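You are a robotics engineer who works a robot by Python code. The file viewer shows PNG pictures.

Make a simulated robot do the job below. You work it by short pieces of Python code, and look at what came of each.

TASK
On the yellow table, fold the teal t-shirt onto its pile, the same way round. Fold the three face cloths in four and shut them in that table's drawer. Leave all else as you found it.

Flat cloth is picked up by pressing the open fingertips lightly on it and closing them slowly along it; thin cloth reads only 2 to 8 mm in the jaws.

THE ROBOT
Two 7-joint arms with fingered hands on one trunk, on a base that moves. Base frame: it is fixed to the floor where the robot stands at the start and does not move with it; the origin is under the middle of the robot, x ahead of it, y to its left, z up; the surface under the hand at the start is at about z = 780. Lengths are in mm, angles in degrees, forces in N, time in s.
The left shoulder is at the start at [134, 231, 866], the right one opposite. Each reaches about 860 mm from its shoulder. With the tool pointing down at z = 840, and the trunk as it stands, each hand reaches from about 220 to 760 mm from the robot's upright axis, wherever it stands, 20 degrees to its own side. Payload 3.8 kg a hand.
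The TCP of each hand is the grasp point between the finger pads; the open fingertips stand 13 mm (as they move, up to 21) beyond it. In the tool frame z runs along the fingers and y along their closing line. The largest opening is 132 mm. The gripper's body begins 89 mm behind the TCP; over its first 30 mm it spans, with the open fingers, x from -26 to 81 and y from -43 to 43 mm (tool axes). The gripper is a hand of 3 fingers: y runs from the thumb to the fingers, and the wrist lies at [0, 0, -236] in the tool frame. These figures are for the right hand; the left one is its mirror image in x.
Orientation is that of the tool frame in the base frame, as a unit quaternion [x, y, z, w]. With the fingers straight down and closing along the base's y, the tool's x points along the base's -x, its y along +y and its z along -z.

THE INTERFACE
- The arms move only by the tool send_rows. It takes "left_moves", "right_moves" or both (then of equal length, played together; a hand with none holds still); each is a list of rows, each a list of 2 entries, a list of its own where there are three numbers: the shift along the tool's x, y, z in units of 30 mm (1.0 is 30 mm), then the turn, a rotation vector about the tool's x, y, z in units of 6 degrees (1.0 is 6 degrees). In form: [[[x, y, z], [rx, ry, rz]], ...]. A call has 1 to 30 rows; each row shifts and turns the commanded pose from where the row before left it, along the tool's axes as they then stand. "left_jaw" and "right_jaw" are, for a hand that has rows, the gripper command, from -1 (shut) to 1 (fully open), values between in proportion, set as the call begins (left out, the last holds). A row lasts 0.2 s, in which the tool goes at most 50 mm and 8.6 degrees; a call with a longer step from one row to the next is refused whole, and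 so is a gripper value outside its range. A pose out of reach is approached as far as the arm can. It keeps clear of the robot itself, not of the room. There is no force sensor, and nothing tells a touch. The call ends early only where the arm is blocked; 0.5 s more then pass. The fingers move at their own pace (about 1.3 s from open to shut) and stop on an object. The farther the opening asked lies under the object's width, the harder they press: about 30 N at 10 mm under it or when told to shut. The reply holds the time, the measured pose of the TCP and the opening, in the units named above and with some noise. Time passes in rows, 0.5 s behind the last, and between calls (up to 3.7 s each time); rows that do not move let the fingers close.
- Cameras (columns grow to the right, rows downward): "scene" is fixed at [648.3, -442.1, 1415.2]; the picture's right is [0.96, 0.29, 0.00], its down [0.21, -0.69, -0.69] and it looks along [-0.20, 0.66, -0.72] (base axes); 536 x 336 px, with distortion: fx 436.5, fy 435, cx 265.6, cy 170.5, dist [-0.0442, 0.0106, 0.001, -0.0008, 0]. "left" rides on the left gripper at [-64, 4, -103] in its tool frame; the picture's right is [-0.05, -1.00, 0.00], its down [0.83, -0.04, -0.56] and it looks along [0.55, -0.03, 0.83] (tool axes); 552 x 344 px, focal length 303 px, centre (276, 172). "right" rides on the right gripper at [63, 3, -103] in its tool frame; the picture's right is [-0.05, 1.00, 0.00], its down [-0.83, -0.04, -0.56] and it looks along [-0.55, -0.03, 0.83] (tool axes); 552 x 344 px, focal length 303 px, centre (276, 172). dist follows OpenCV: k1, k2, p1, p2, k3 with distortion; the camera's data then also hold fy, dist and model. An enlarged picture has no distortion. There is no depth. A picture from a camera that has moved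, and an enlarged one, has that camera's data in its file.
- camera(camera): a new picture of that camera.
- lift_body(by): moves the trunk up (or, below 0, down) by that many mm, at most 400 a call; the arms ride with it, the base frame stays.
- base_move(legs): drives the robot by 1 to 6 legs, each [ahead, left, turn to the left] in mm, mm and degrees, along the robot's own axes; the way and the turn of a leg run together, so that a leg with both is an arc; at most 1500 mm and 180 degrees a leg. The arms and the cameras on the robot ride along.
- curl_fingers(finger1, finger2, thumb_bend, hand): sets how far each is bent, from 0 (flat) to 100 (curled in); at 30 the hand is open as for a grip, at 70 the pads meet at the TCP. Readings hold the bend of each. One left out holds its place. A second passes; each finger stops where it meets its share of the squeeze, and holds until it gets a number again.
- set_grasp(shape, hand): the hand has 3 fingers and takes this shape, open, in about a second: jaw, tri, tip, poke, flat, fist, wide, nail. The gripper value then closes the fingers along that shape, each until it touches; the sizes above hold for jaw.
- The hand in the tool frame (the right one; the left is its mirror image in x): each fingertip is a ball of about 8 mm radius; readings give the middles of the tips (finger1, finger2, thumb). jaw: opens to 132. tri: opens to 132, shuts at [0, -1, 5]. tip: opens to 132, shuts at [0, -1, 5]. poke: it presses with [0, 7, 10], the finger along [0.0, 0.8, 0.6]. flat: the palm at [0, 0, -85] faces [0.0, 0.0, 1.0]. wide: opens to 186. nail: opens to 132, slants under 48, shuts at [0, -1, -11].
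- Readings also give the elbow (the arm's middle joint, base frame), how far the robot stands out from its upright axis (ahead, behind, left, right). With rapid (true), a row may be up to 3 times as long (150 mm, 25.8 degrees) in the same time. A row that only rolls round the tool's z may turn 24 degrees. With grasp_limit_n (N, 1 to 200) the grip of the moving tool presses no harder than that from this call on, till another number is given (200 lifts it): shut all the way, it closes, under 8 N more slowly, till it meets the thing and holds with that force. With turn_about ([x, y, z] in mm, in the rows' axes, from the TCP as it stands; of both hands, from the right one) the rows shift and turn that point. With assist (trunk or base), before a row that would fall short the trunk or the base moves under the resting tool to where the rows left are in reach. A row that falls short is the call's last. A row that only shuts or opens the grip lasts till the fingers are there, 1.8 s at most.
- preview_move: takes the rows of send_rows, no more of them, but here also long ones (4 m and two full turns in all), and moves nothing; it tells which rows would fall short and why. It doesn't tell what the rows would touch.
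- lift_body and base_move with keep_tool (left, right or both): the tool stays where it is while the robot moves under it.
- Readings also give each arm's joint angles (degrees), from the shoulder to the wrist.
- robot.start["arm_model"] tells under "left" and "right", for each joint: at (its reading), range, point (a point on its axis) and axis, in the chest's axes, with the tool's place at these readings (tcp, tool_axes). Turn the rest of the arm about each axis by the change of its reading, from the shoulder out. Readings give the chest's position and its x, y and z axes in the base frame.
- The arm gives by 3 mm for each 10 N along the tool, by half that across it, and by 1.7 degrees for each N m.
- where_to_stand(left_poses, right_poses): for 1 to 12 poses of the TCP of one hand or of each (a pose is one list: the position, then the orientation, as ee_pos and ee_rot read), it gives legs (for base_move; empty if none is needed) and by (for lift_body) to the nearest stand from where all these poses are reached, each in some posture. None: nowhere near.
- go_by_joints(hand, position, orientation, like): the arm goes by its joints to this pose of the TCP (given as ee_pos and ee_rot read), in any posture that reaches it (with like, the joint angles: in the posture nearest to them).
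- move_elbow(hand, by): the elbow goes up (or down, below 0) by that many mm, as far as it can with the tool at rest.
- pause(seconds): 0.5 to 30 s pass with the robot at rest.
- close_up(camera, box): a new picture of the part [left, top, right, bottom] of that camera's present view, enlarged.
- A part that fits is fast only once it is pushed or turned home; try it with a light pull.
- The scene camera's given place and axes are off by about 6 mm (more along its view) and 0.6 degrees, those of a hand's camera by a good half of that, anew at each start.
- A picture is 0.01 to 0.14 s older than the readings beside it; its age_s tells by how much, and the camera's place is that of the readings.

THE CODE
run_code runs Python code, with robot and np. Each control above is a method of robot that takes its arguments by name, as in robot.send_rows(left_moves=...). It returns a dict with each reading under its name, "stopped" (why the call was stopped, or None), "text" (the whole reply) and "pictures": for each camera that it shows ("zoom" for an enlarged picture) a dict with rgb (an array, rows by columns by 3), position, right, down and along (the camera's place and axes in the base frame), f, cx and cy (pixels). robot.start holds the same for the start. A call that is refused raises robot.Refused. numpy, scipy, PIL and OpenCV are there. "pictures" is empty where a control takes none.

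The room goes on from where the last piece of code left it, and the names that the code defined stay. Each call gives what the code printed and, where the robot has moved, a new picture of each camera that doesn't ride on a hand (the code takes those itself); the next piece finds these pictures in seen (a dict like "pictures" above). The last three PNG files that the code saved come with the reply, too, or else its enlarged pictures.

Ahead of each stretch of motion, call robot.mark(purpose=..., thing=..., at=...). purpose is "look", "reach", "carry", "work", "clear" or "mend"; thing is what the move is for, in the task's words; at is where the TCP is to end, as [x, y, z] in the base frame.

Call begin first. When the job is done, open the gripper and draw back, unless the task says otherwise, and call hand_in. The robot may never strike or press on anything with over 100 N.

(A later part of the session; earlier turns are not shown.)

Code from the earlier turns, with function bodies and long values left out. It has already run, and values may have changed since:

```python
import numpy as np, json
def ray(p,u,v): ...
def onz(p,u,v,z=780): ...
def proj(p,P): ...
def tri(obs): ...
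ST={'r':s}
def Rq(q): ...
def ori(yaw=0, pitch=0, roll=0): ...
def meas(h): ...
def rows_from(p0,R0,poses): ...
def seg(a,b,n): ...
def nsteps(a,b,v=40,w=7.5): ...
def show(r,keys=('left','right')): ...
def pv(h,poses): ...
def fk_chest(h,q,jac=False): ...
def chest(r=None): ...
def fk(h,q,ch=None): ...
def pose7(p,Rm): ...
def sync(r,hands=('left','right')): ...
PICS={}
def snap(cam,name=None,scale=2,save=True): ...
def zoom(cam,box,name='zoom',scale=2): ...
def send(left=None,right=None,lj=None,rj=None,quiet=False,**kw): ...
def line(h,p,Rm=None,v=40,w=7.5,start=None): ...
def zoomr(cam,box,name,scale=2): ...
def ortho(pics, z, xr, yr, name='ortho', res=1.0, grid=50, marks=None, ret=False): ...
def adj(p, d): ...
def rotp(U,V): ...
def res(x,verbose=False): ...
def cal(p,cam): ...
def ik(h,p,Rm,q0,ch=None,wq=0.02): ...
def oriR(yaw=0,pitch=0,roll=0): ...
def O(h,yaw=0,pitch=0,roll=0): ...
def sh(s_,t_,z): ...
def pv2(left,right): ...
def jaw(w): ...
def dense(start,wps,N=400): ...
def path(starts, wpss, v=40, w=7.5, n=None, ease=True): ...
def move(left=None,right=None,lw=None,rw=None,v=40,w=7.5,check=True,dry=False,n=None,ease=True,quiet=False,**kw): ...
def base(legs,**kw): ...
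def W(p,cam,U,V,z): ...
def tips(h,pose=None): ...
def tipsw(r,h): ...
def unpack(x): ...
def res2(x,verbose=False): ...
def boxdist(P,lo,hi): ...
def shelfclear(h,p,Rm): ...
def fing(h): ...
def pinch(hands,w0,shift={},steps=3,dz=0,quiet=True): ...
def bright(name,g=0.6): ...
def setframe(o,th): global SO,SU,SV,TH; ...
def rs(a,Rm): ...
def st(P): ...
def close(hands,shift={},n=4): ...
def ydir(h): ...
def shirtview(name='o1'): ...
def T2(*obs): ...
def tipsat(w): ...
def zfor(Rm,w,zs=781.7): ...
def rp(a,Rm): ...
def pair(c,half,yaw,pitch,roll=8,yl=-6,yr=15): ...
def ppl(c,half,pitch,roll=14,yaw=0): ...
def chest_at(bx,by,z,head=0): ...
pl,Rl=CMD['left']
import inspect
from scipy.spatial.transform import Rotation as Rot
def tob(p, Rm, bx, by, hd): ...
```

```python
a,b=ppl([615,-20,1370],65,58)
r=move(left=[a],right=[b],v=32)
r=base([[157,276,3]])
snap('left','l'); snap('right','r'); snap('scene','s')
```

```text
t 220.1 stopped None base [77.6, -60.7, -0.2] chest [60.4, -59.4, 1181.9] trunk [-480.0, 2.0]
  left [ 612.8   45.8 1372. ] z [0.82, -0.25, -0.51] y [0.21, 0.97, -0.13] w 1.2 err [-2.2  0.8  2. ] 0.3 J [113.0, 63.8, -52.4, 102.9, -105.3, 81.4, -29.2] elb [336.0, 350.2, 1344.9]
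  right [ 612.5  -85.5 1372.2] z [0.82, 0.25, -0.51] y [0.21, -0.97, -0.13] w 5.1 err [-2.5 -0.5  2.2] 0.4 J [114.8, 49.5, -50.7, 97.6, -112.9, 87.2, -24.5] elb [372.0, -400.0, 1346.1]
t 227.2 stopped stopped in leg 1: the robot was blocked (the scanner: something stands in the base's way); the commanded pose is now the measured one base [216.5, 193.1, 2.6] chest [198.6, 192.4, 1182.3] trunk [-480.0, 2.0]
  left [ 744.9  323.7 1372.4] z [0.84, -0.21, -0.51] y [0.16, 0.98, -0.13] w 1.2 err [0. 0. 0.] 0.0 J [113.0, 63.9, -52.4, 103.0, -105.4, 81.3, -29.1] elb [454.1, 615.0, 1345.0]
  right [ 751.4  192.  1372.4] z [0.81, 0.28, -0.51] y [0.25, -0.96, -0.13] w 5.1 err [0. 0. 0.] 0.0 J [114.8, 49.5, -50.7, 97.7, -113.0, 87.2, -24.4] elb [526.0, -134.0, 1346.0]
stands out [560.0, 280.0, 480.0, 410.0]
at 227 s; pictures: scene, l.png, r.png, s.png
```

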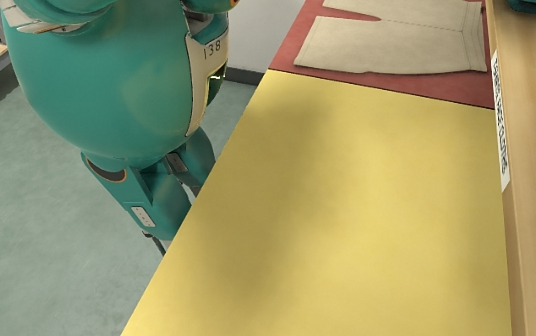

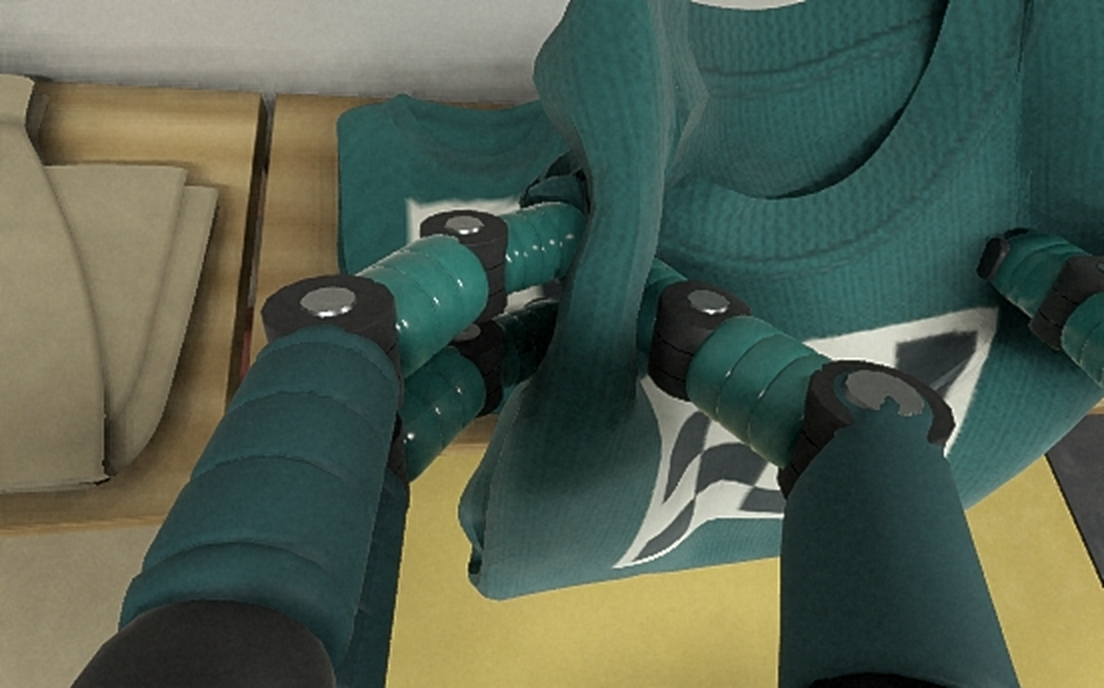

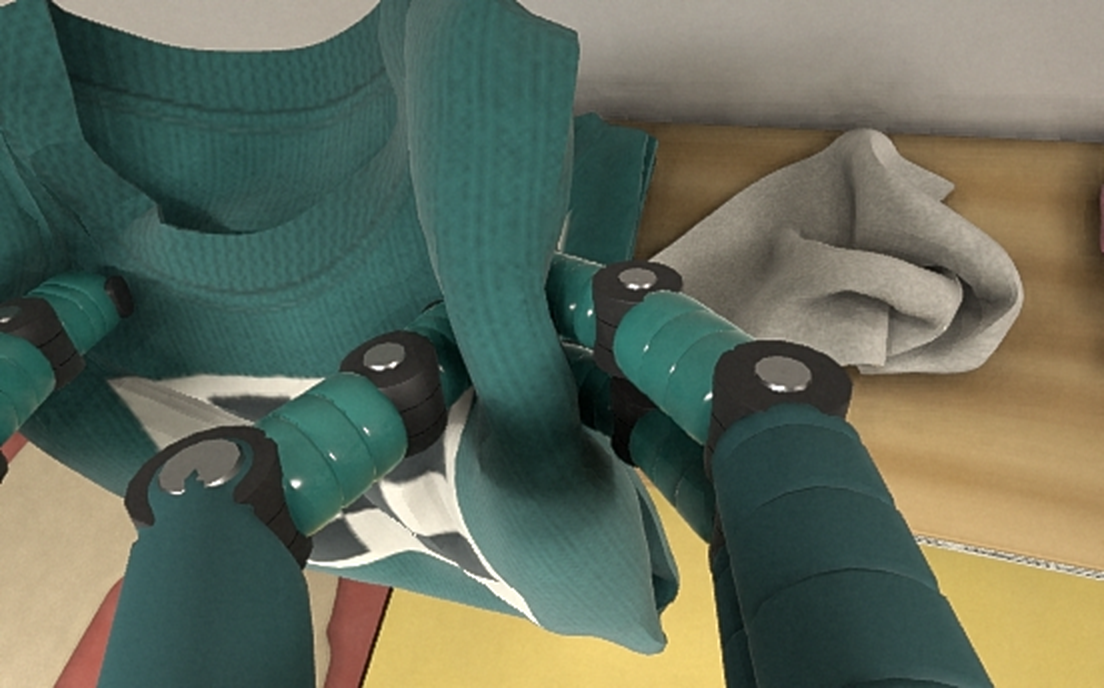

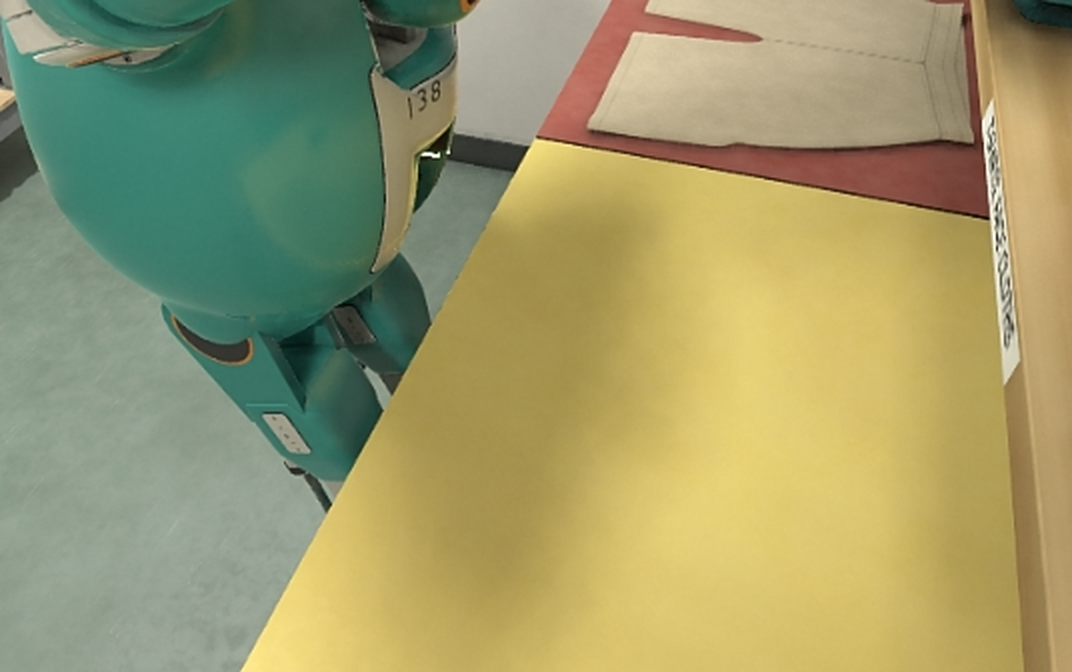

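```python
Lc,Rc=PICS['l'],PICS['r']
PICS['shelfR0']=Rc
for nm,p,c,U,V,z in (('far left',Lc,'left',340,116,1155),('left side',Lc,'left',340,270,1155),('far right',Rc,'right',655,135,1150),('right side',Rc,'right',635,255,1150),('shelf gap back',Lc,'left',270,97,1120),('shelf gap',Lc,'left',245,370,1120),('shelf front',Rc,'right',930,537,1120),('shelf front',Lc,'left',440,445,1120),('shelf back',Rc,'right',1000,137,1120),('print corner',Lc,'left',408,200,1160)):
    print(nm,np.round(W(p,c,U,V,z)))
sync(ST['r'])
for pitch in (38,44,50):
    wp=[([850,305,1345],58),([925,308,1270],pitch+10),([962,308,1215],pitch+3),([970,308,1190],pitch)]
    L=[ppl(np.array(c),65,p)[0] for c,p in wp]; Rr_=[ppl(np.array(c),65,p)[1] for c,p in wp]
    print(pitch,end=' ')
    try: move(left=L,right=Rr_,v=30,dry=True)
    except Exception as e: print(str(e)[:200])
```

```text
far left [1005.  403. 1155.]
left side [ 885.  401. 1155.]
far right [1019.  214. 1150.]
right side [ 917.  211. 1150.]
shelf gap back [1055.  458. 1120.]
shelf gap [ 838.  459. 1120.]
shelf front [ 778.   30. 1120.]
shelf front [ 783.  347. 1120.]
shelf back [1061.  -19. 1120.]
print corner [ 933.  360. 1160.]
38 PREVIEW 12 rows: right hand would fall short: row 11, 12 (row 11: the arm is stretched; short by 28.0 mm and 3.0 degrees; the last pose is in reach with the trunk moved by -50.0 mm; with assist the robot looks for a place from which the rows are in reach)
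44 PREVIEW 12 rows: every row is in reach
50 PREVIEW 12 rows: every row is in reach
at 227 s; pictures: scene
```

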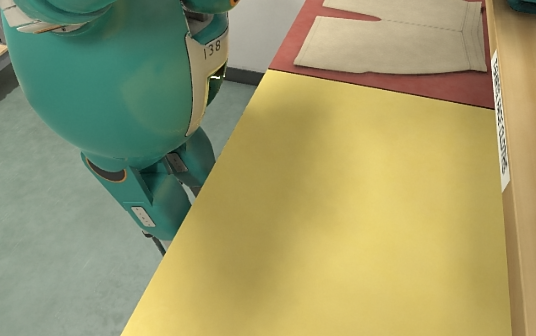

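```python
a,b=ppl([855,307,1345],65,55)
r=move(left=[a],right=[b],v=25)
snap('left','l'); snap('right','r'); zoom('scene',[416,0,536,76],'z')
```

```text
t 228.9 stopped None base [216.5, 193.1, 2.6] chest [198.5, 192.3, 1182.3] trunk [-480.0, 2.0]
  left [ 854.5  371.9 1345.4] z [0.8, -0.24, -0.55] y [0.2, 0.97, -0.14] w 1.2 err [-0.5 -0.1  0.4] 0.3 J [107.1, 58.9, -53.7, 79.6, -102.9, 71.2, -51.6] elb [480.0, 601.1, 1315.9]
  right [ 854.3  242.  1344.9] z [0.8, 0.24, -0.55] y [0.2, -0.97, -0.13] w 5.1 err [-0.7  0.  -0.1] 0.3 J [116.1, 34.5, -56.9, 69.0, -117.6, 78.1, -34.3] elb [545.9, -50.9, 1336.0]
at 230 s; pictures: scene, l.png, r.png, z.png
```

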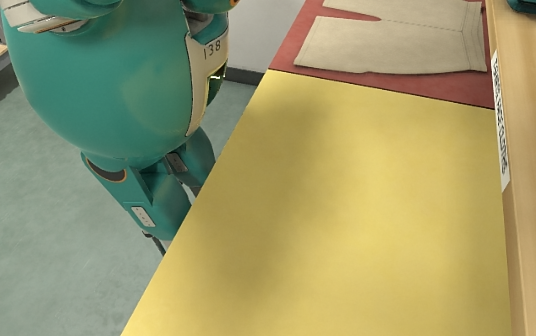

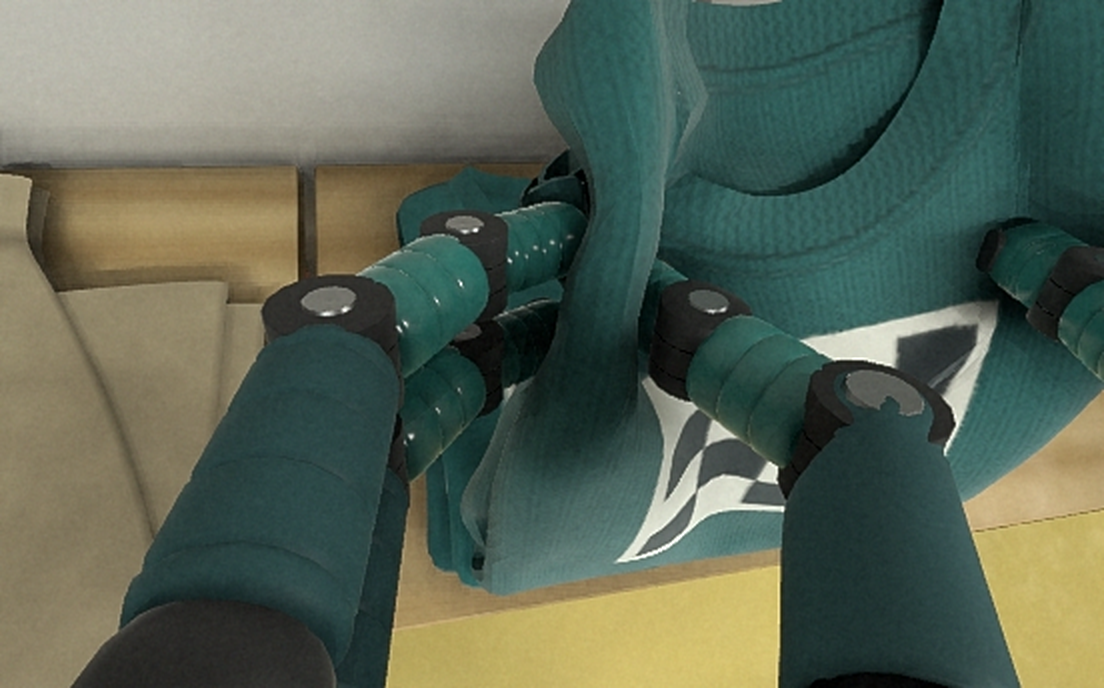

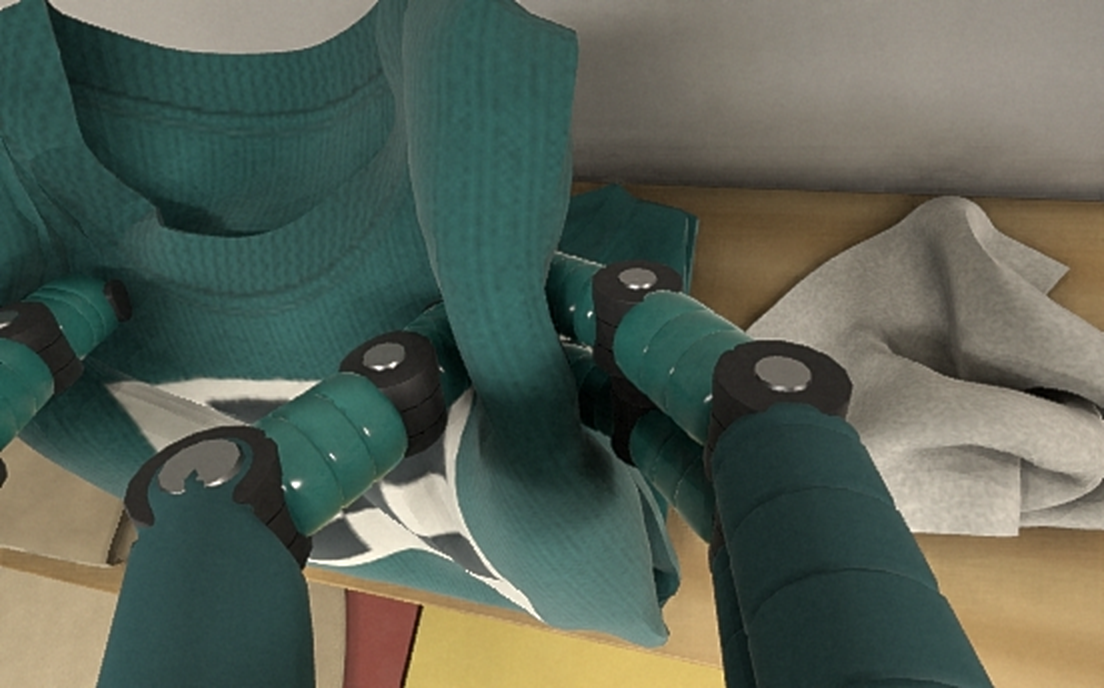

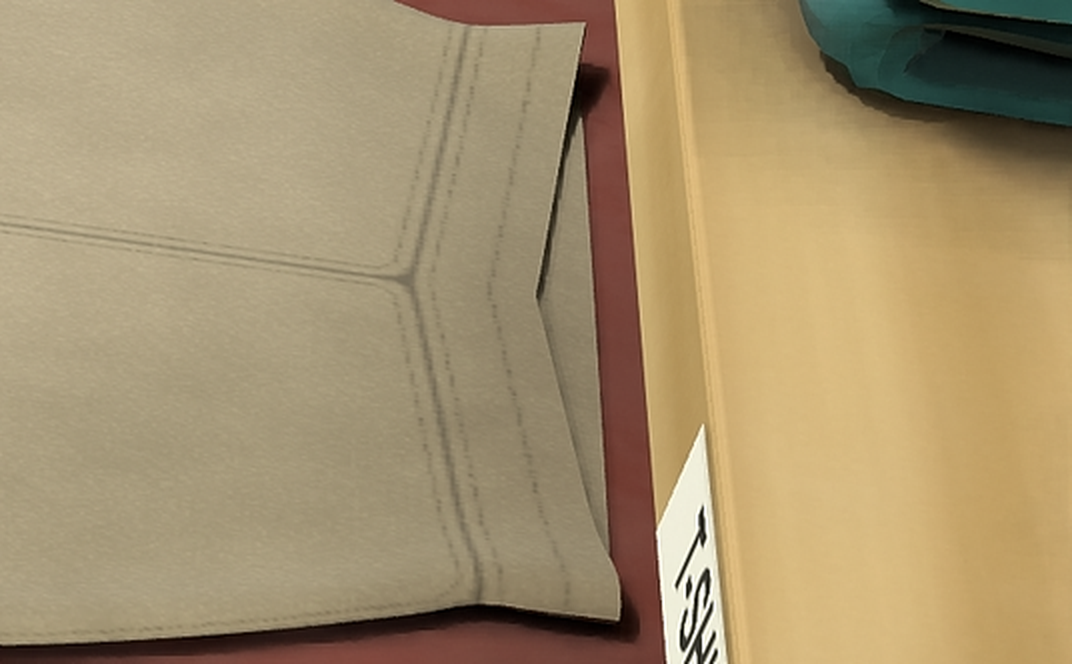

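```python
Lc,Rc=PICS['l'],PICS['r']; PICS['shelfR1']=Rc
for nm,p,c,U,V,z in (('pile FL',Lc,'left',460,582,1130),('pile FL2',Lc,'left',440,568,1130),('pk L',Lc,'left',497,595,1180),('pk L',Lc,'left',497,595,1170),('pk R',Rc,'right',660,645,1180),('pk R',Rc,'right',660,645,1170),('pk front',Lc,'left',775,548,1180),('pk front',Rc,'right',320,566,1180)):
    print(nm,np.round(W(p,c,U,V,z)))
print(T2((Lc,'left',617,562),(Rc,'right',108,380)))
print(np.round(W(PICS['z'],'scene',850,90,1125)))
```

```text
pile FL [ 802.  393. 1130.]
pile FL2 [ 811.  402. 1130.]
pk L [ 795.  380. 1180.]
pk L [ 795.  379. 1170.]
pk R [ 789.  212. 1180.]
pk R [ 788.  212. 1170.]
pk front [ 793.  247. 1180.]
pk front [ 793.  371. 1180.]
(array([ 819. ,  364.7, 1329.1]), [17.326386999264916, 17.326386999265043])
[ 809.  230. 1125.]
at 230 s; pictures: none, as the robot has not moved
```

```python
wp=[([870,314,1326],55),([927,312,1279],52),([964,310,1230],47),([976,308,1190],45)]
L=[ppl(np.array(c),65,p)[0] for c,p in wp]; Rr_=[ppl(np.array(c),65,p)[1] for c,p in wp]
r=move(left=L,right=Rr_,v=18)
snap('left','l'); snap('right','r'); zoom('scene',[416,0,536,76],'z')
```

```text
t 232.7 stopped None base [216.5, 193.1, 2.6] chest [198.2, 192.5, 1182.4] trunk [-480.0, 2.0]
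  left [ 975.5  373.3 1190.6] z [0.69, -0.24, -0.68] y [0.17, 0.97, -0.17] w 1.2 err [-0.5  0.3  0.6] 0.2 J [101.3, 37.9, -57.2, 40.5, -99.3, 61.8, -74.3] elb [539.1, 506.9, 1260.9]
  right [ 974.2  242.9 1188.8] z [0.69, 0.24, -0.69] y [0.17, -0.97, -0.17] w 5.1 err [-1.8 -0.1 -1.2] 0.2 J [113.4, 9.8, -58.8, 10.9, -106.4, 58.4, -67.1] elb [541.9, 76.9, 1281.0]
at 233 s; pictures: scene, l.png, r.png, z.png
```

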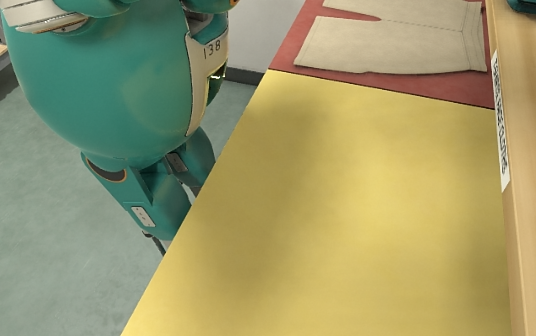

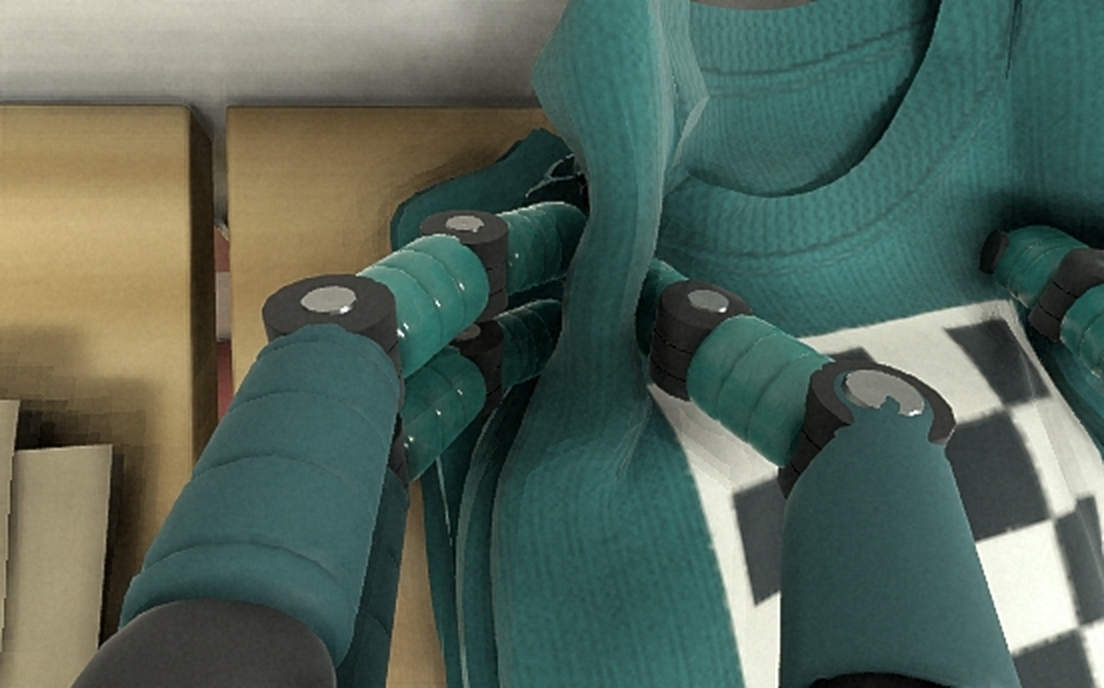

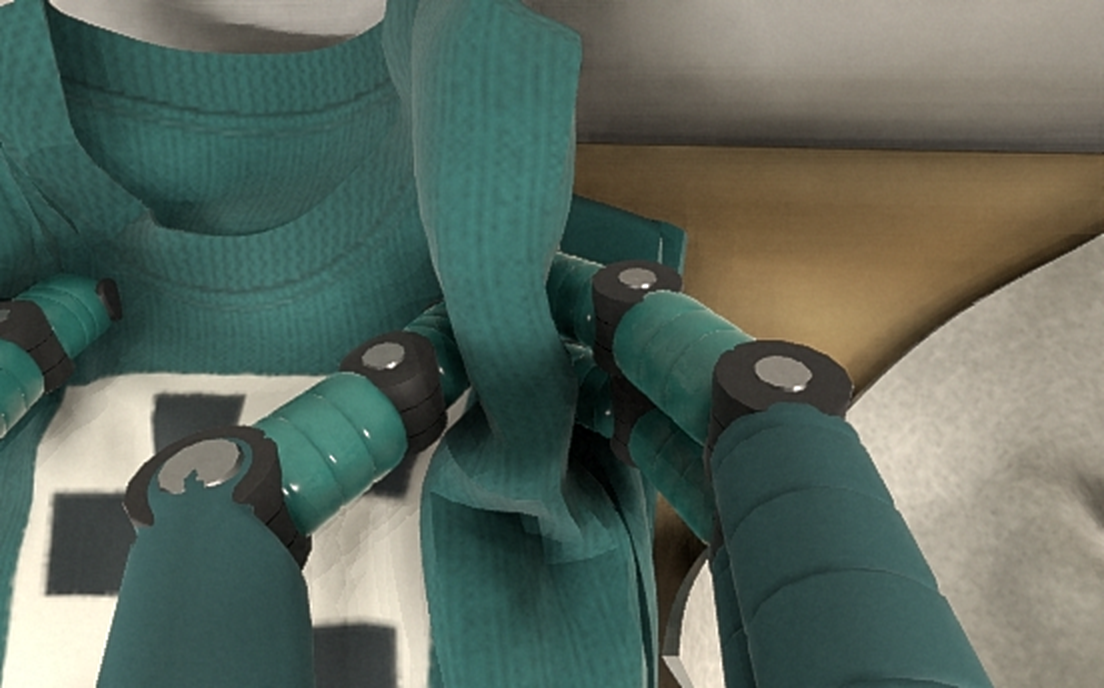

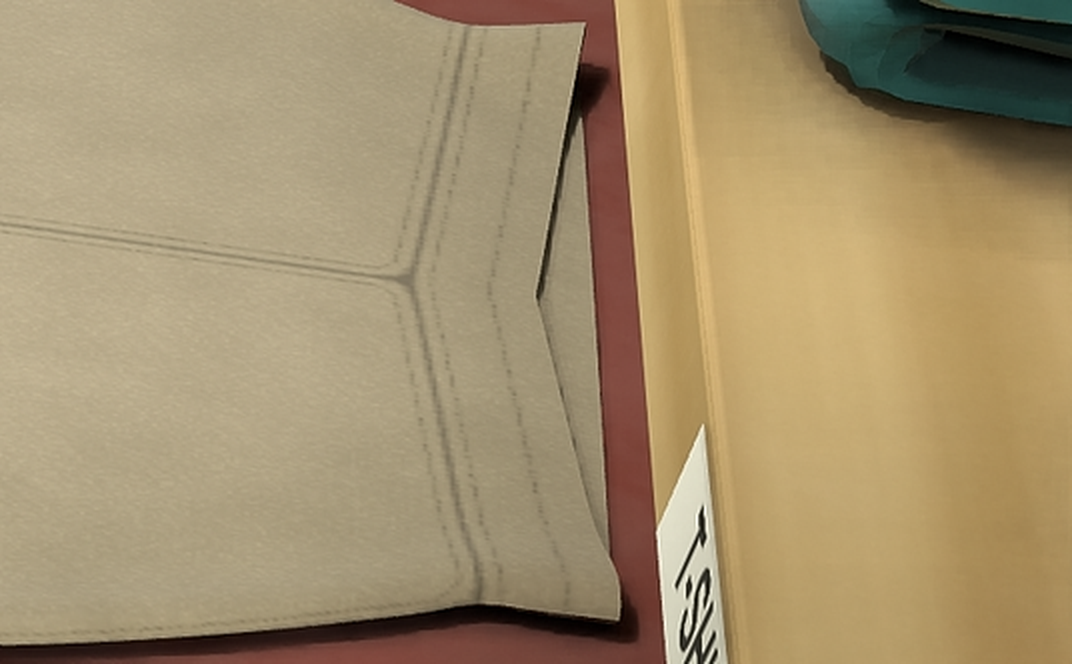

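```python
robot.mark(purpose='clear',thing='the folded t-shirt',at=[800,307,1380])
rows=[ppl(np.array(c),hf,45) for c,hf in (([975,308,1187],67),([975,308,1186],73),([975,308,1186],79),([975,308,1187],82),([974,308,1190],83))]
r=send(left=[x[0] for x in rows],right=[x[1] for x in rows],lj=jaw(52),rj=jaw(52))
snap('left','l'); snap('right','r')
```

```text
t 234.3 stopped None base [216.5, 193.1, 2.6] chest [198.3, 192.3, 1182.3] trunk [-480.0, 2.0]
  left [ 974.3  391.1 1191.1] z [0.69, -0.25, -0.68] y [0.17, 0.97, -0.17] w 53.4 err [0.3 0.1 1.1] 0.3 J [100.6, 39.8, -56.6, 41.2, -98.5, 62.0, -75.8] elb [536.0, 519.0, 1259.8]
  right [ 973.7  225.2 1189.9] z [0.69, 0.24, -0.69] y [0.17, -0.97, -0.17] w 52.3 err [-0.3  0.2 -0.1] 0.2 J [109.7, 18.3, -61.5, 27.0, -107.7, 60.6, -59.4] elb [559.1, 27.9, 1273.9]
at 234 s; pictures: scene, l.png, r.png
```

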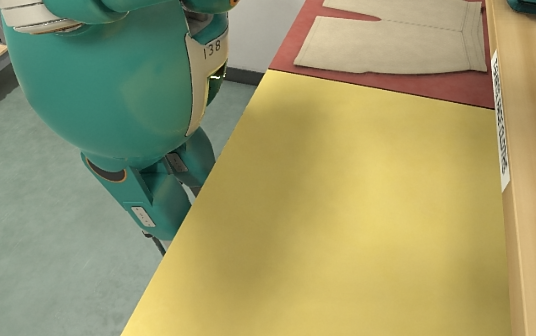

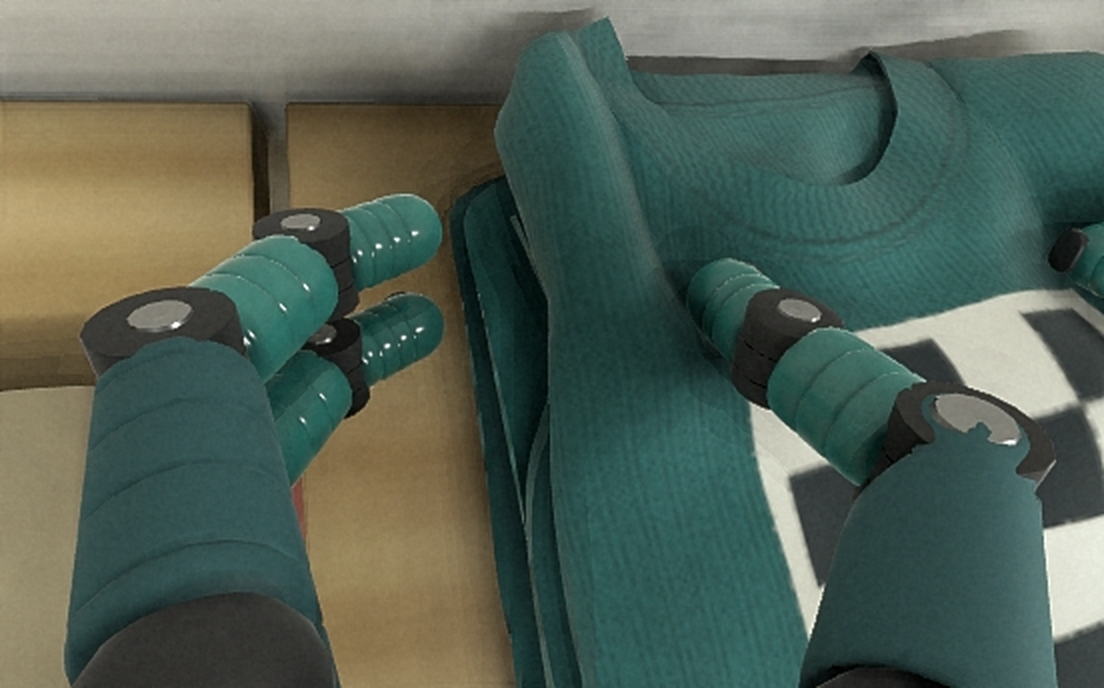

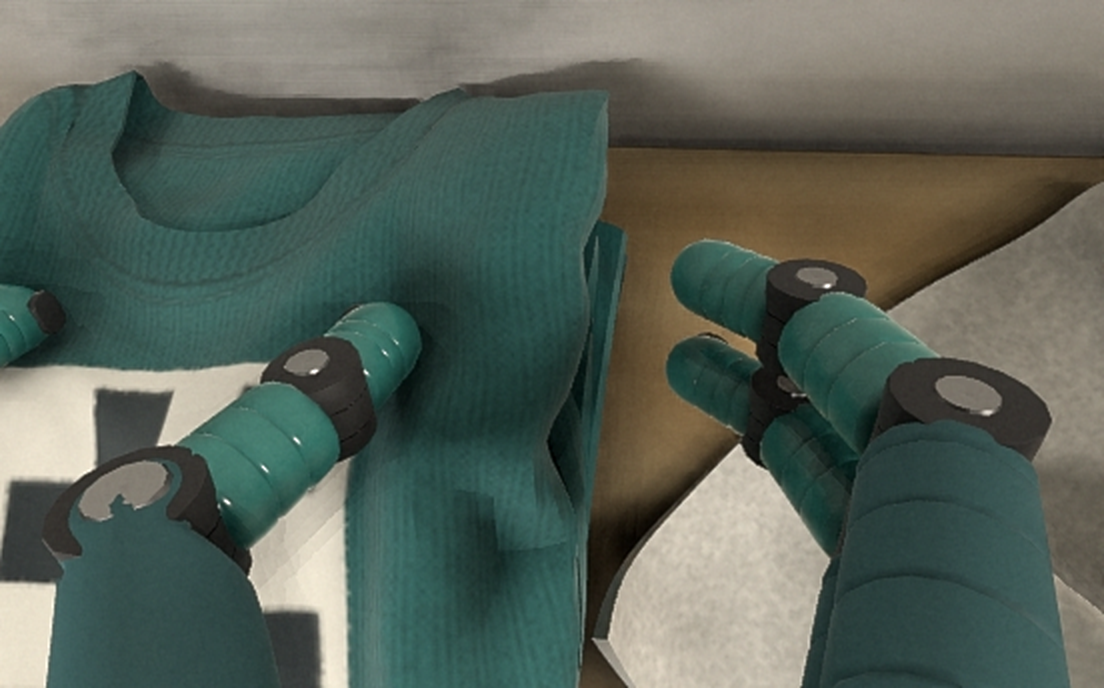

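```python
r=move(left=[(np.array([950,388,1235.]),O('left',0,47,-10)),(np.array([830,330,1370.]),O('left',0,52,0))],
       right=[(np.array([950,220,1235.]),O('right',0,47,10)),(np.array([840,100,1350.]),O('right',0,50,0))],lw=110,rw=110,v=35)
snap('left','l'); snap('right','r'); PICS['shelfR2']=PICS['r']; PICS['shelfL2']=PICS['l']
```

```text
t 236.5 stopped None base [216.5, 193.1, 2.6] chest [198.6, 192.4, 1182.3] trunk [-480.0, 2.0]
  left [ 829.6  330.6 1370.2] z [0.79, 0.0, -0.61] y [-0.0, 1.0, 0.0] w 109.6 err [-0.4  0.6  0.2] 0.3 J [119.6, 49.5, -61.6, 75.9, -109.6, 86.5, -40.3] elb [489.9, 536.9, 1365.0]
  right [ 839.8  100.2 1349.9] z [0.76, 0.01, -0.64] y [0.0, -1.0, -0.01] w 106.9 err [-0.2  0.2 -0.1] 0.4 J [119.2, 49.4, -63.6, 76.5, -109.8, 88.7, -35.7] elb [519.9, -125.9, 1361.9]
at 236 s; pictures: scene, l.png, r.png
```

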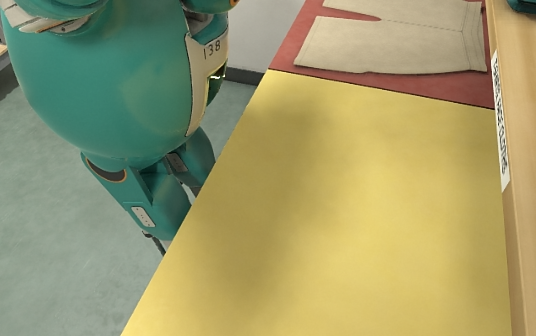

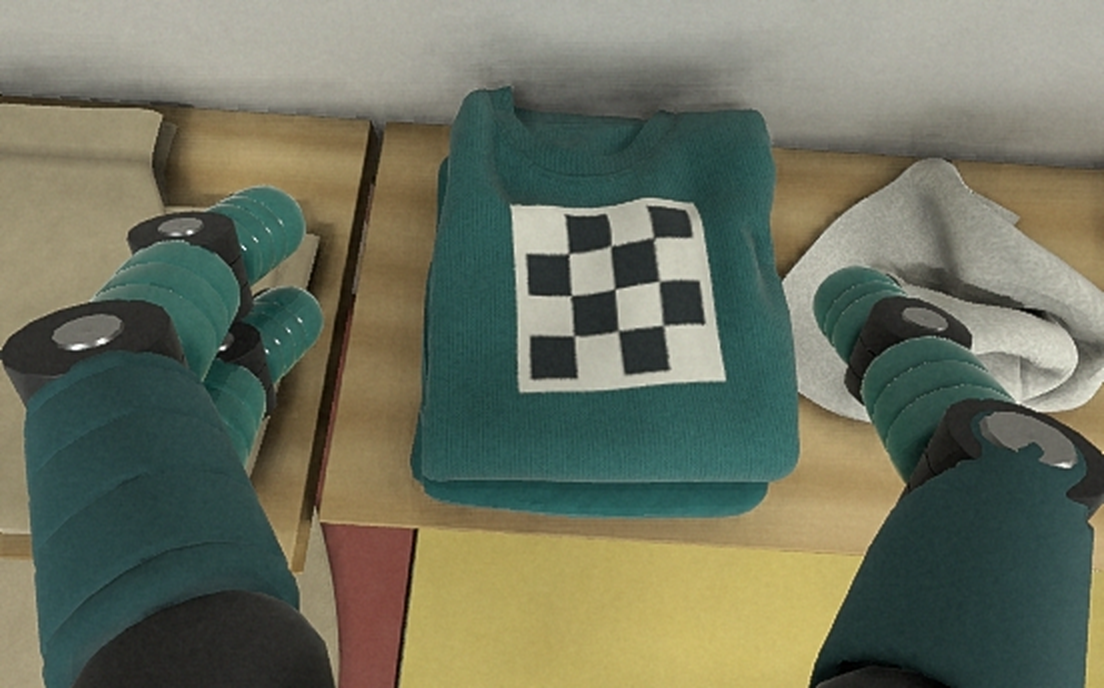

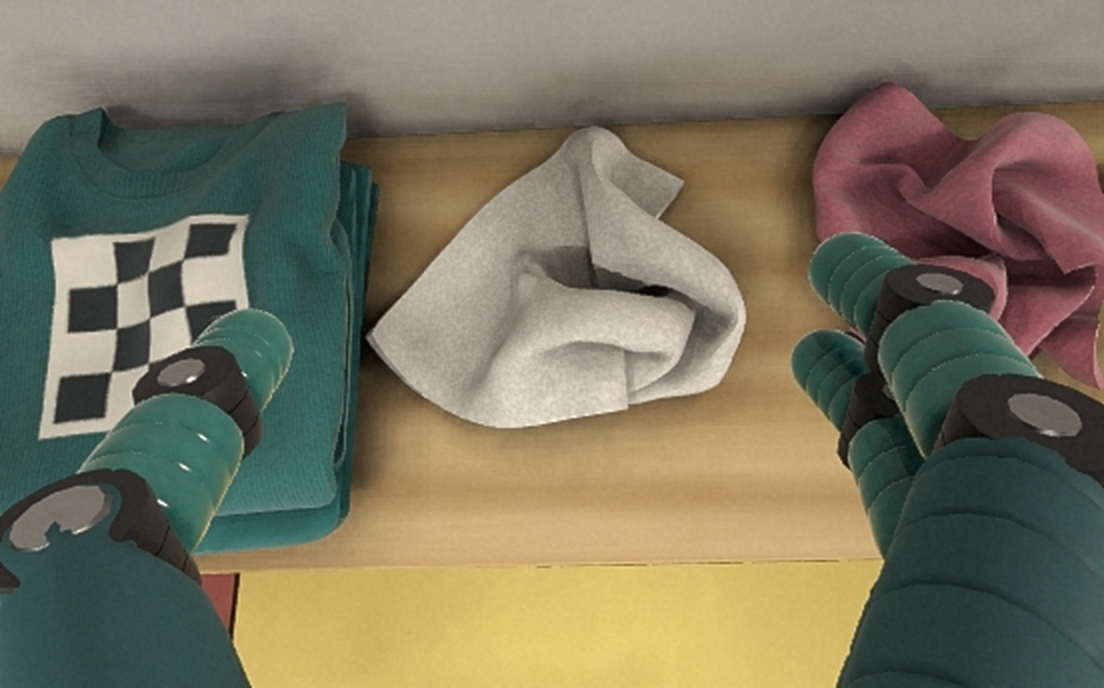

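```python
Lc,Rc=PICS['l'],PICS['r']
for nm,p,c,U,V,z in (('top FL',Lc,'left',425,475,1175),('top FR',Lc,'left',795,475,1175),('pile FL',Lc,'left',425,495,1150),('pile FR',Lc,'left',760,510,1150)):
    print(nm,np.round(W(p,c,U,V,z)))
print('collar L',T2((Lc,'left',511,87),(Rc,'right',103,108)))
print('shoulder R',T2((Lc,'left',760,112),(Rc,'right',345,103)))
print('print TL',T2((Lc,'left',511,206),(Rc,'right',52,238)),'BL',T2((Lc,'left',520,393),(Rc,'right',40,438)))
print('white far corner',T2((Lc,'left',1018,216),(Rc,'right',684,181),(PICS['shelfR1'],'right',1069,268),(PICS['shelfR0'],'right',954,186)))
print('white near corner',T2((Rc,'right',627,408),(PICS['shelfR1'],'right',1018,535),(PICS['shelfR0'],'right',886,365)))
zoom('right',[170,45,390,225],'z')
bright('z',1.2)
```

```text
top FL [ 811.  391. 1175.]
top FR [ 819.  201. 1175.]
pile FL [ 802.  394. 1150.]
pile FR [ 803.  212. 1150.]
collar L (array([1046.6,  362.7, 1179.9]), [0.9182840580929577, 0.9182840580934079])
shoulder R (array([1029.9,  212.8, 1192.2]), [0.03984115111912921, 0.03984115111920552])
print TL (array([ 951.3,  355.9, 1200.8]), [0.7313111804259613, 0.7313111804258534]) BL (array([ 849.8,  345.1, 1195.6]), [0.8630805671970151, 0.8630805671969064])
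white far corner (array([1005. ,   17.3, 1133.9]), [0.8157359733639501, 0.7656551357585504, 0.772712085948904, 1.1355494305635936])
white near corner (array([ 858.2,   64.5, 1156.1]), [1.2429257195244887, 1.3261932655837516, 1.6439325122007629])
at 236 s; pictures: z.png
```

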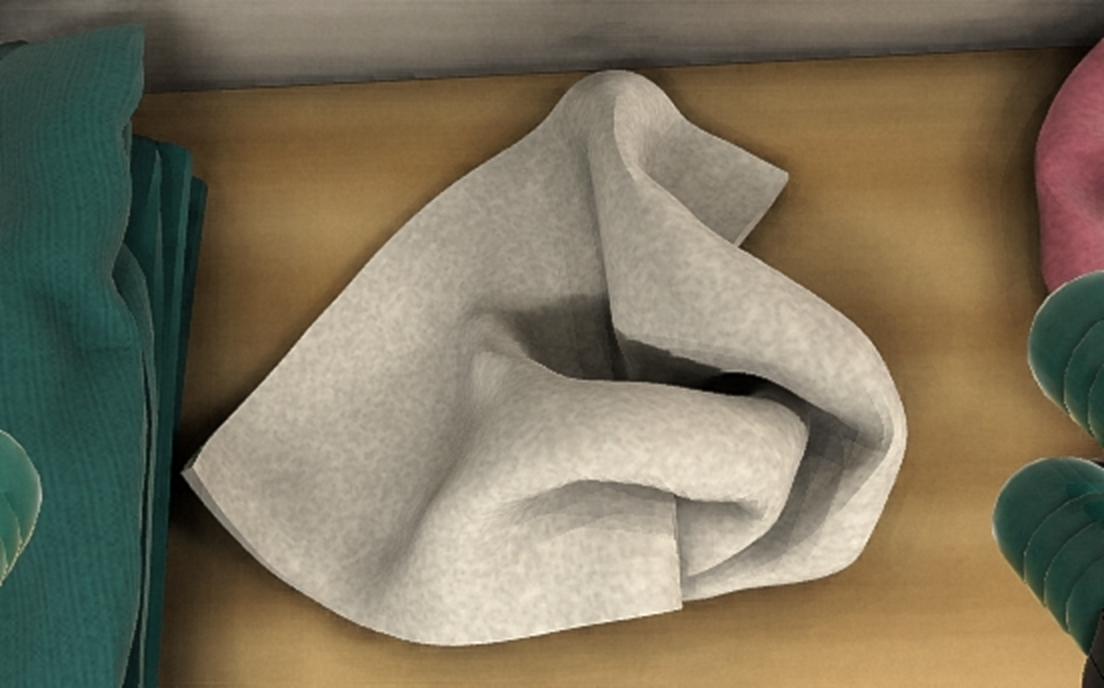

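```python
import cv2
from PIL import Image, ImageDraw
from scipy.ndimage import uniform_filter, map_coordinates, gaussian_filter
PICS['zR']=PICS['z']
zoom('left',[380,60,552,230],'zL')
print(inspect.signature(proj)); print({k:(v if k!='rgb' else v.shape) for k,v in cal(PICS['zL'],'left').items()})
Rc=PICS['r']
print('A',T2((Rc,'right',367,338),(PICS['shelfR0'],'right',650,262)))
```

```text
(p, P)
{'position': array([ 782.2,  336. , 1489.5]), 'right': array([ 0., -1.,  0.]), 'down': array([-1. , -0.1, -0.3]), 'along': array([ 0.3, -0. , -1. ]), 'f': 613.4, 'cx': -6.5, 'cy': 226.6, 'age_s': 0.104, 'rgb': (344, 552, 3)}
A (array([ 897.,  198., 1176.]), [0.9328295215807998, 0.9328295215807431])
at 236 s; pictures: zL.png
```

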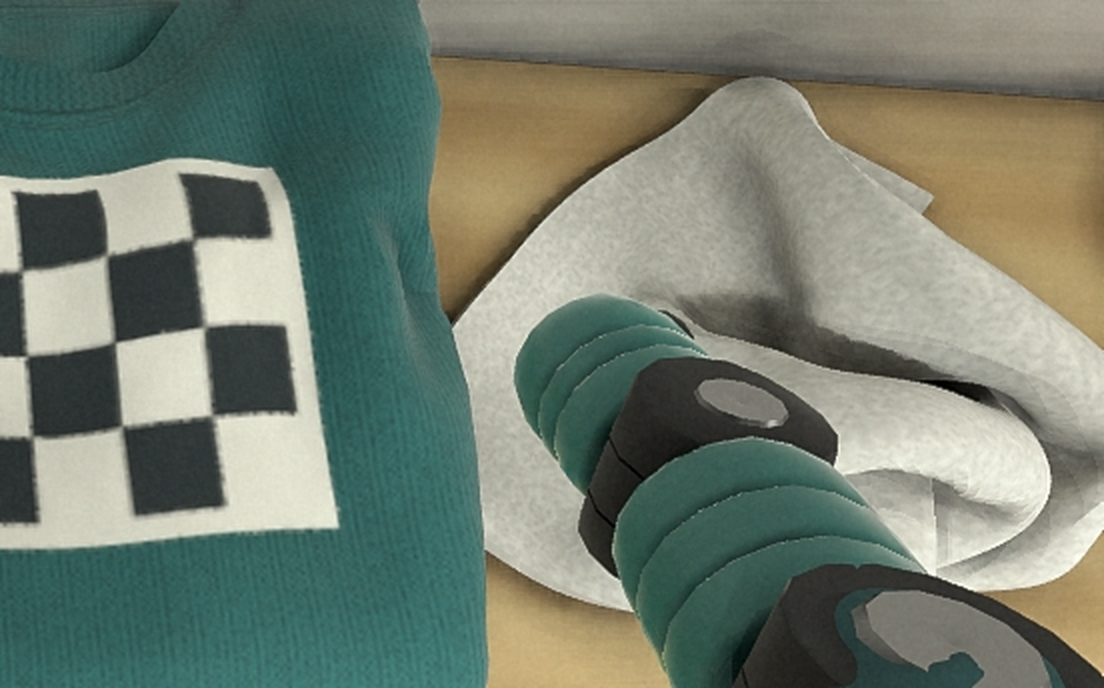

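```python
def pj(pc,P):
    d=P-np.asarray(pc['position']); z=d@np.asarray(pc['along'])
    return pc['cx']+pc['f']*(d@np.asarray(pc['right']))/z, pc['cy']+pc['f']*(d@np.asarray(pc['down']))/z
def sweep(views,xr,yr,zs,res=1.0,win=13,name='hm',vr=None,hp=4):
    xs=np.arange(xr[1],xr[0],-res); ys=np.arange(yr[1],yr[0],-res)
    X,Y=np.meshgrid(xs,ys,indexing='ij')
    gs=[np.asarray(v['rgb'],float).mean(2) for v in views]
    best=np.full(X.shape,-9.); bz=np.zeros(X.shape); col=np.zeros(X.shape)
    for z in zs:
        P=np.stack([X,Y,np.full(X.shape,float(z))],-1); ims=[]
        for v,g in zip(views,gs):
            u,w=pj(v,P); im=map_coordinates(g,[w,u],order=1,cval=0); ims.append(im)
        raw=ims[0]
        ims=[gaussian_filter(i,0.8)-gaussian_filter(i,hp) for i in ims]
        a=ims[0]; sc=[]
        for b in ims[1:]:
            sc.append(uniform_filter(a*b,win)/np.sqrt(uniform_filter(a*a,win)*uniform_filter(b*b,win)+1e-3))
        s=np.mean(np.maximum(np.array(sc),0)**2,0)**.5
        m=s>best; best[m]=s[m]; bz[m]=z; col[m]=raw[m]
    lo,hi=vr or (zs[0],zs[-1])
    cm=cv2.applyColorMap(np.clip((bz-lo)/(hi-lo)*255,0,255).astype(np.uint8),cv2.COLORMAP_TURBO)[...,::-1]
    out=np.concatenate([np.repeat(col[...,None],3,2).astype(np.uint8),cm],1)
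    k=max(1,int(1200/out.shape[1]))
    im=Image.fromarray(out).resize((out.shape[1]*k,out.shape[0]*k),Image.NEAREST); d=ImageDraw.Draw(im)
    for i in range(10,len(xs),20):
        for j in range(10,len(ys),20):
            if best[i,j]>0.45: d.text((j*k-6,i*k-4),'%d'%(bz[i,j]-zs[0]),fill=(255,0,0))
    for x in range(int(np.ceil(xr[0]/50)*50),int(xr[1]),50): d.text((0,(xr[1]-x)/res*k),'_%d'%x,fill=(0,255,255))
    for y in range(int(np.ceil(yr[0]/50)*50),int(yr[1]),50): d.text(((yr[1]-y)/res*k,0),'|%d'%y,fill=(0,255,255))
    im.save(name+'.png')
    return dict(X=X,Y=Y,Z=bz,S=best)
HM=sweep([cal(PICS['zR'],'right'),cal(PICS['zL'],'left'),cal(PICS['shelfR1'],'right'),cal(PICS['shelfR0'],'right')],(830,1050),(-30,230),np.arange(1120,1200,1.5))
```

```text
at 236 s; pictures: hm.png
```

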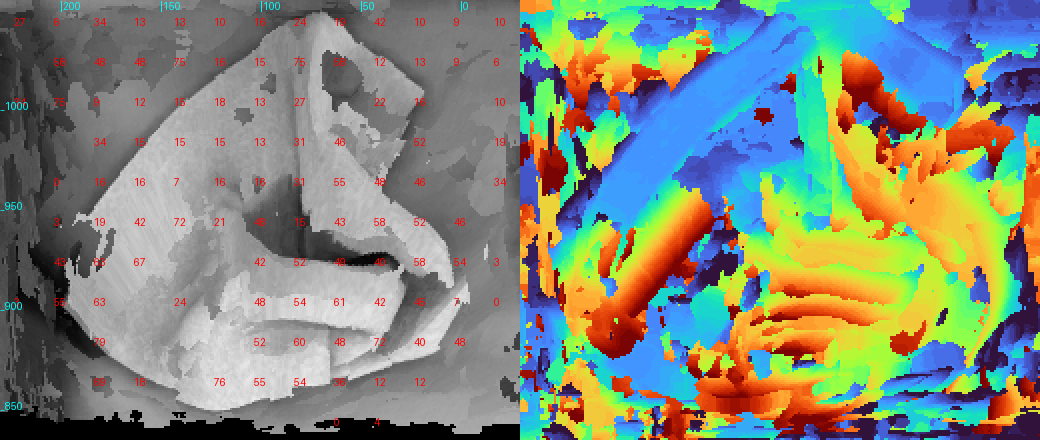

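```python
print(type(Rl))
def Ozy(z,y):
    z=np.array(z,float); z/=np.linalg.norm(z); y=np.array(y,float); y-=z*(y@z); y/=np.linalg.norm(y)
    M=np.stack([np.cross(y,z),y,z],1)
    return Rot.from_matrix(M) if isinstance(Rl,Rot) else M
def M_(R_): return R_.as_matrix() if isinstance(R_,Rot) else np.asarray(R_)
def OV(yaw,pitch,spin=0):
    # thumb below / toward the robot; fingers lean by pitch in heading yaw; spin about tool z
    p=np.radians(pitch); Rz=Rot.from_euler('z',yaw,degrees=True)
    z=Rz.apply([np.sin(p),0,-np.cos(p)]); y=Rz.apply([np.cos(p),0,np.sin(p)])
    y=Rot.from_rotvec(z*np.radians(spin)).apply(y)
    return Ozy(z,y)
Rg=OV(5,57)
robot.mark(purpose='reach',thing='the white face cloth',at=[882,82,1165])
move(right=[(np.array([825,85,1215.]),Rg),(np.array([882,82,1165.]),Rg)],rw=44,dry=True)
r=move(right=[(np.array([822,82,1205.]),Rg)],rw=44,w=8)
snap('right','r'); snap('left','l')
```

```text
<class 'scipy.spatial.transform._rotation.Rotation'>
PREVIEW 16 rows: every row is in reach
t 239.5 stopped None base [216.5, 193.1, 2.6] chest [198.6, 192.5, 1182.3] trunk [-480.0, 2.0]
  right [ 821.6   82.3 1204.9] z [0.84, 0.07, -0.54] y [0.54, 0.05, 0.84] w 43.3 err [-0.4  0.3 -0.1] 0.2 J [109.6, 63.7, -78.4, 109.0, -122.9, 70.6, -103.8] elb [502.0, -208.0, 1318.9]
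at 239 s; pictures: scene, r.png, l.png
```

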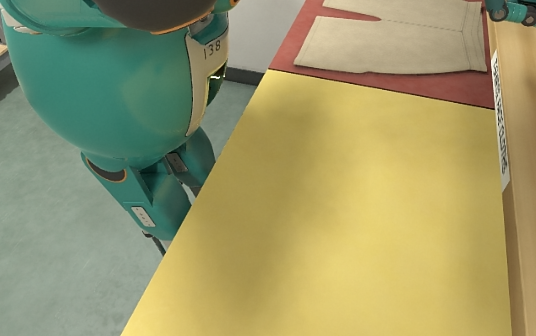

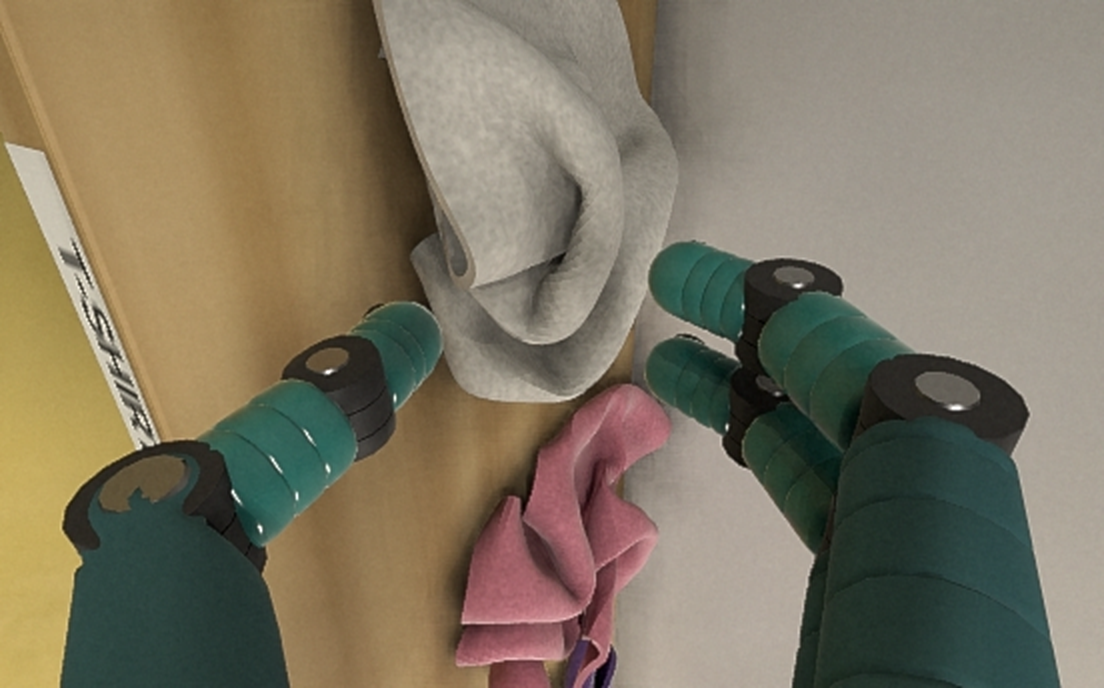

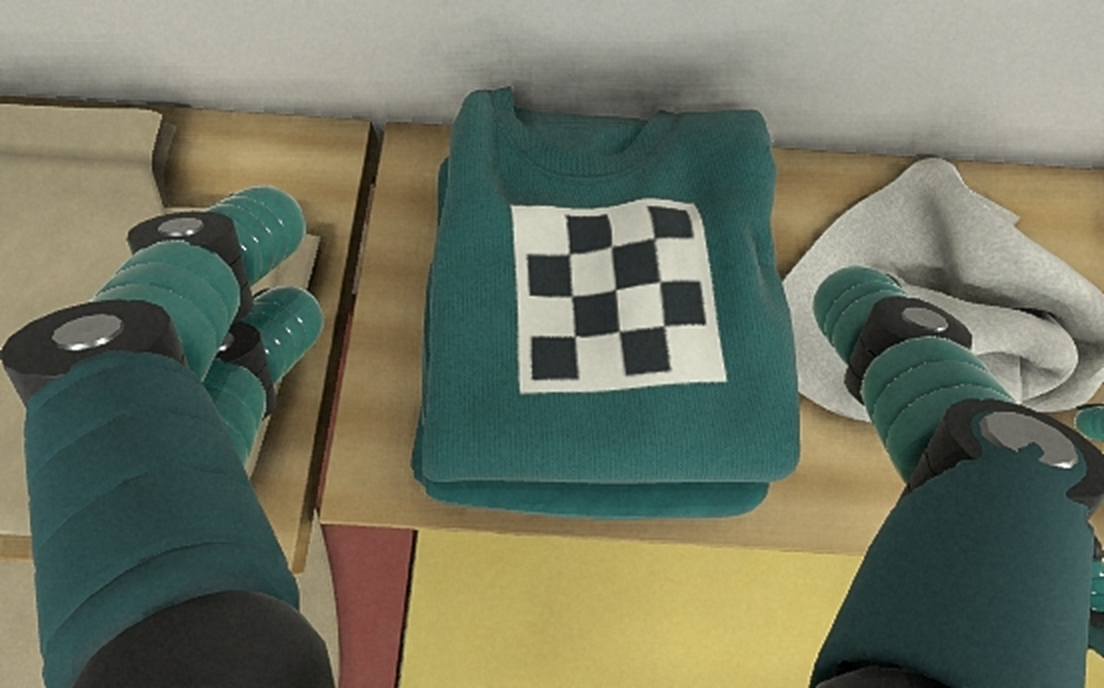

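```python
PICS['shelfR3']=PICS['r']
zoom('right',[150,0,330,210],'z'); PICS['zR3']=PICS['z']
im=Image.open('z.png').rotate(90,expand=True); im=Image.fromarray((255*(np.asarray(im)/255.)**0.7).astype(np.uint8)); im.save('zrot.png')
zoom('right',[170,70,270,170],'z2'); bright('z2',1.6)
```

```text
at 239 s; pictures: z.png, zrot.png, z2.png
```

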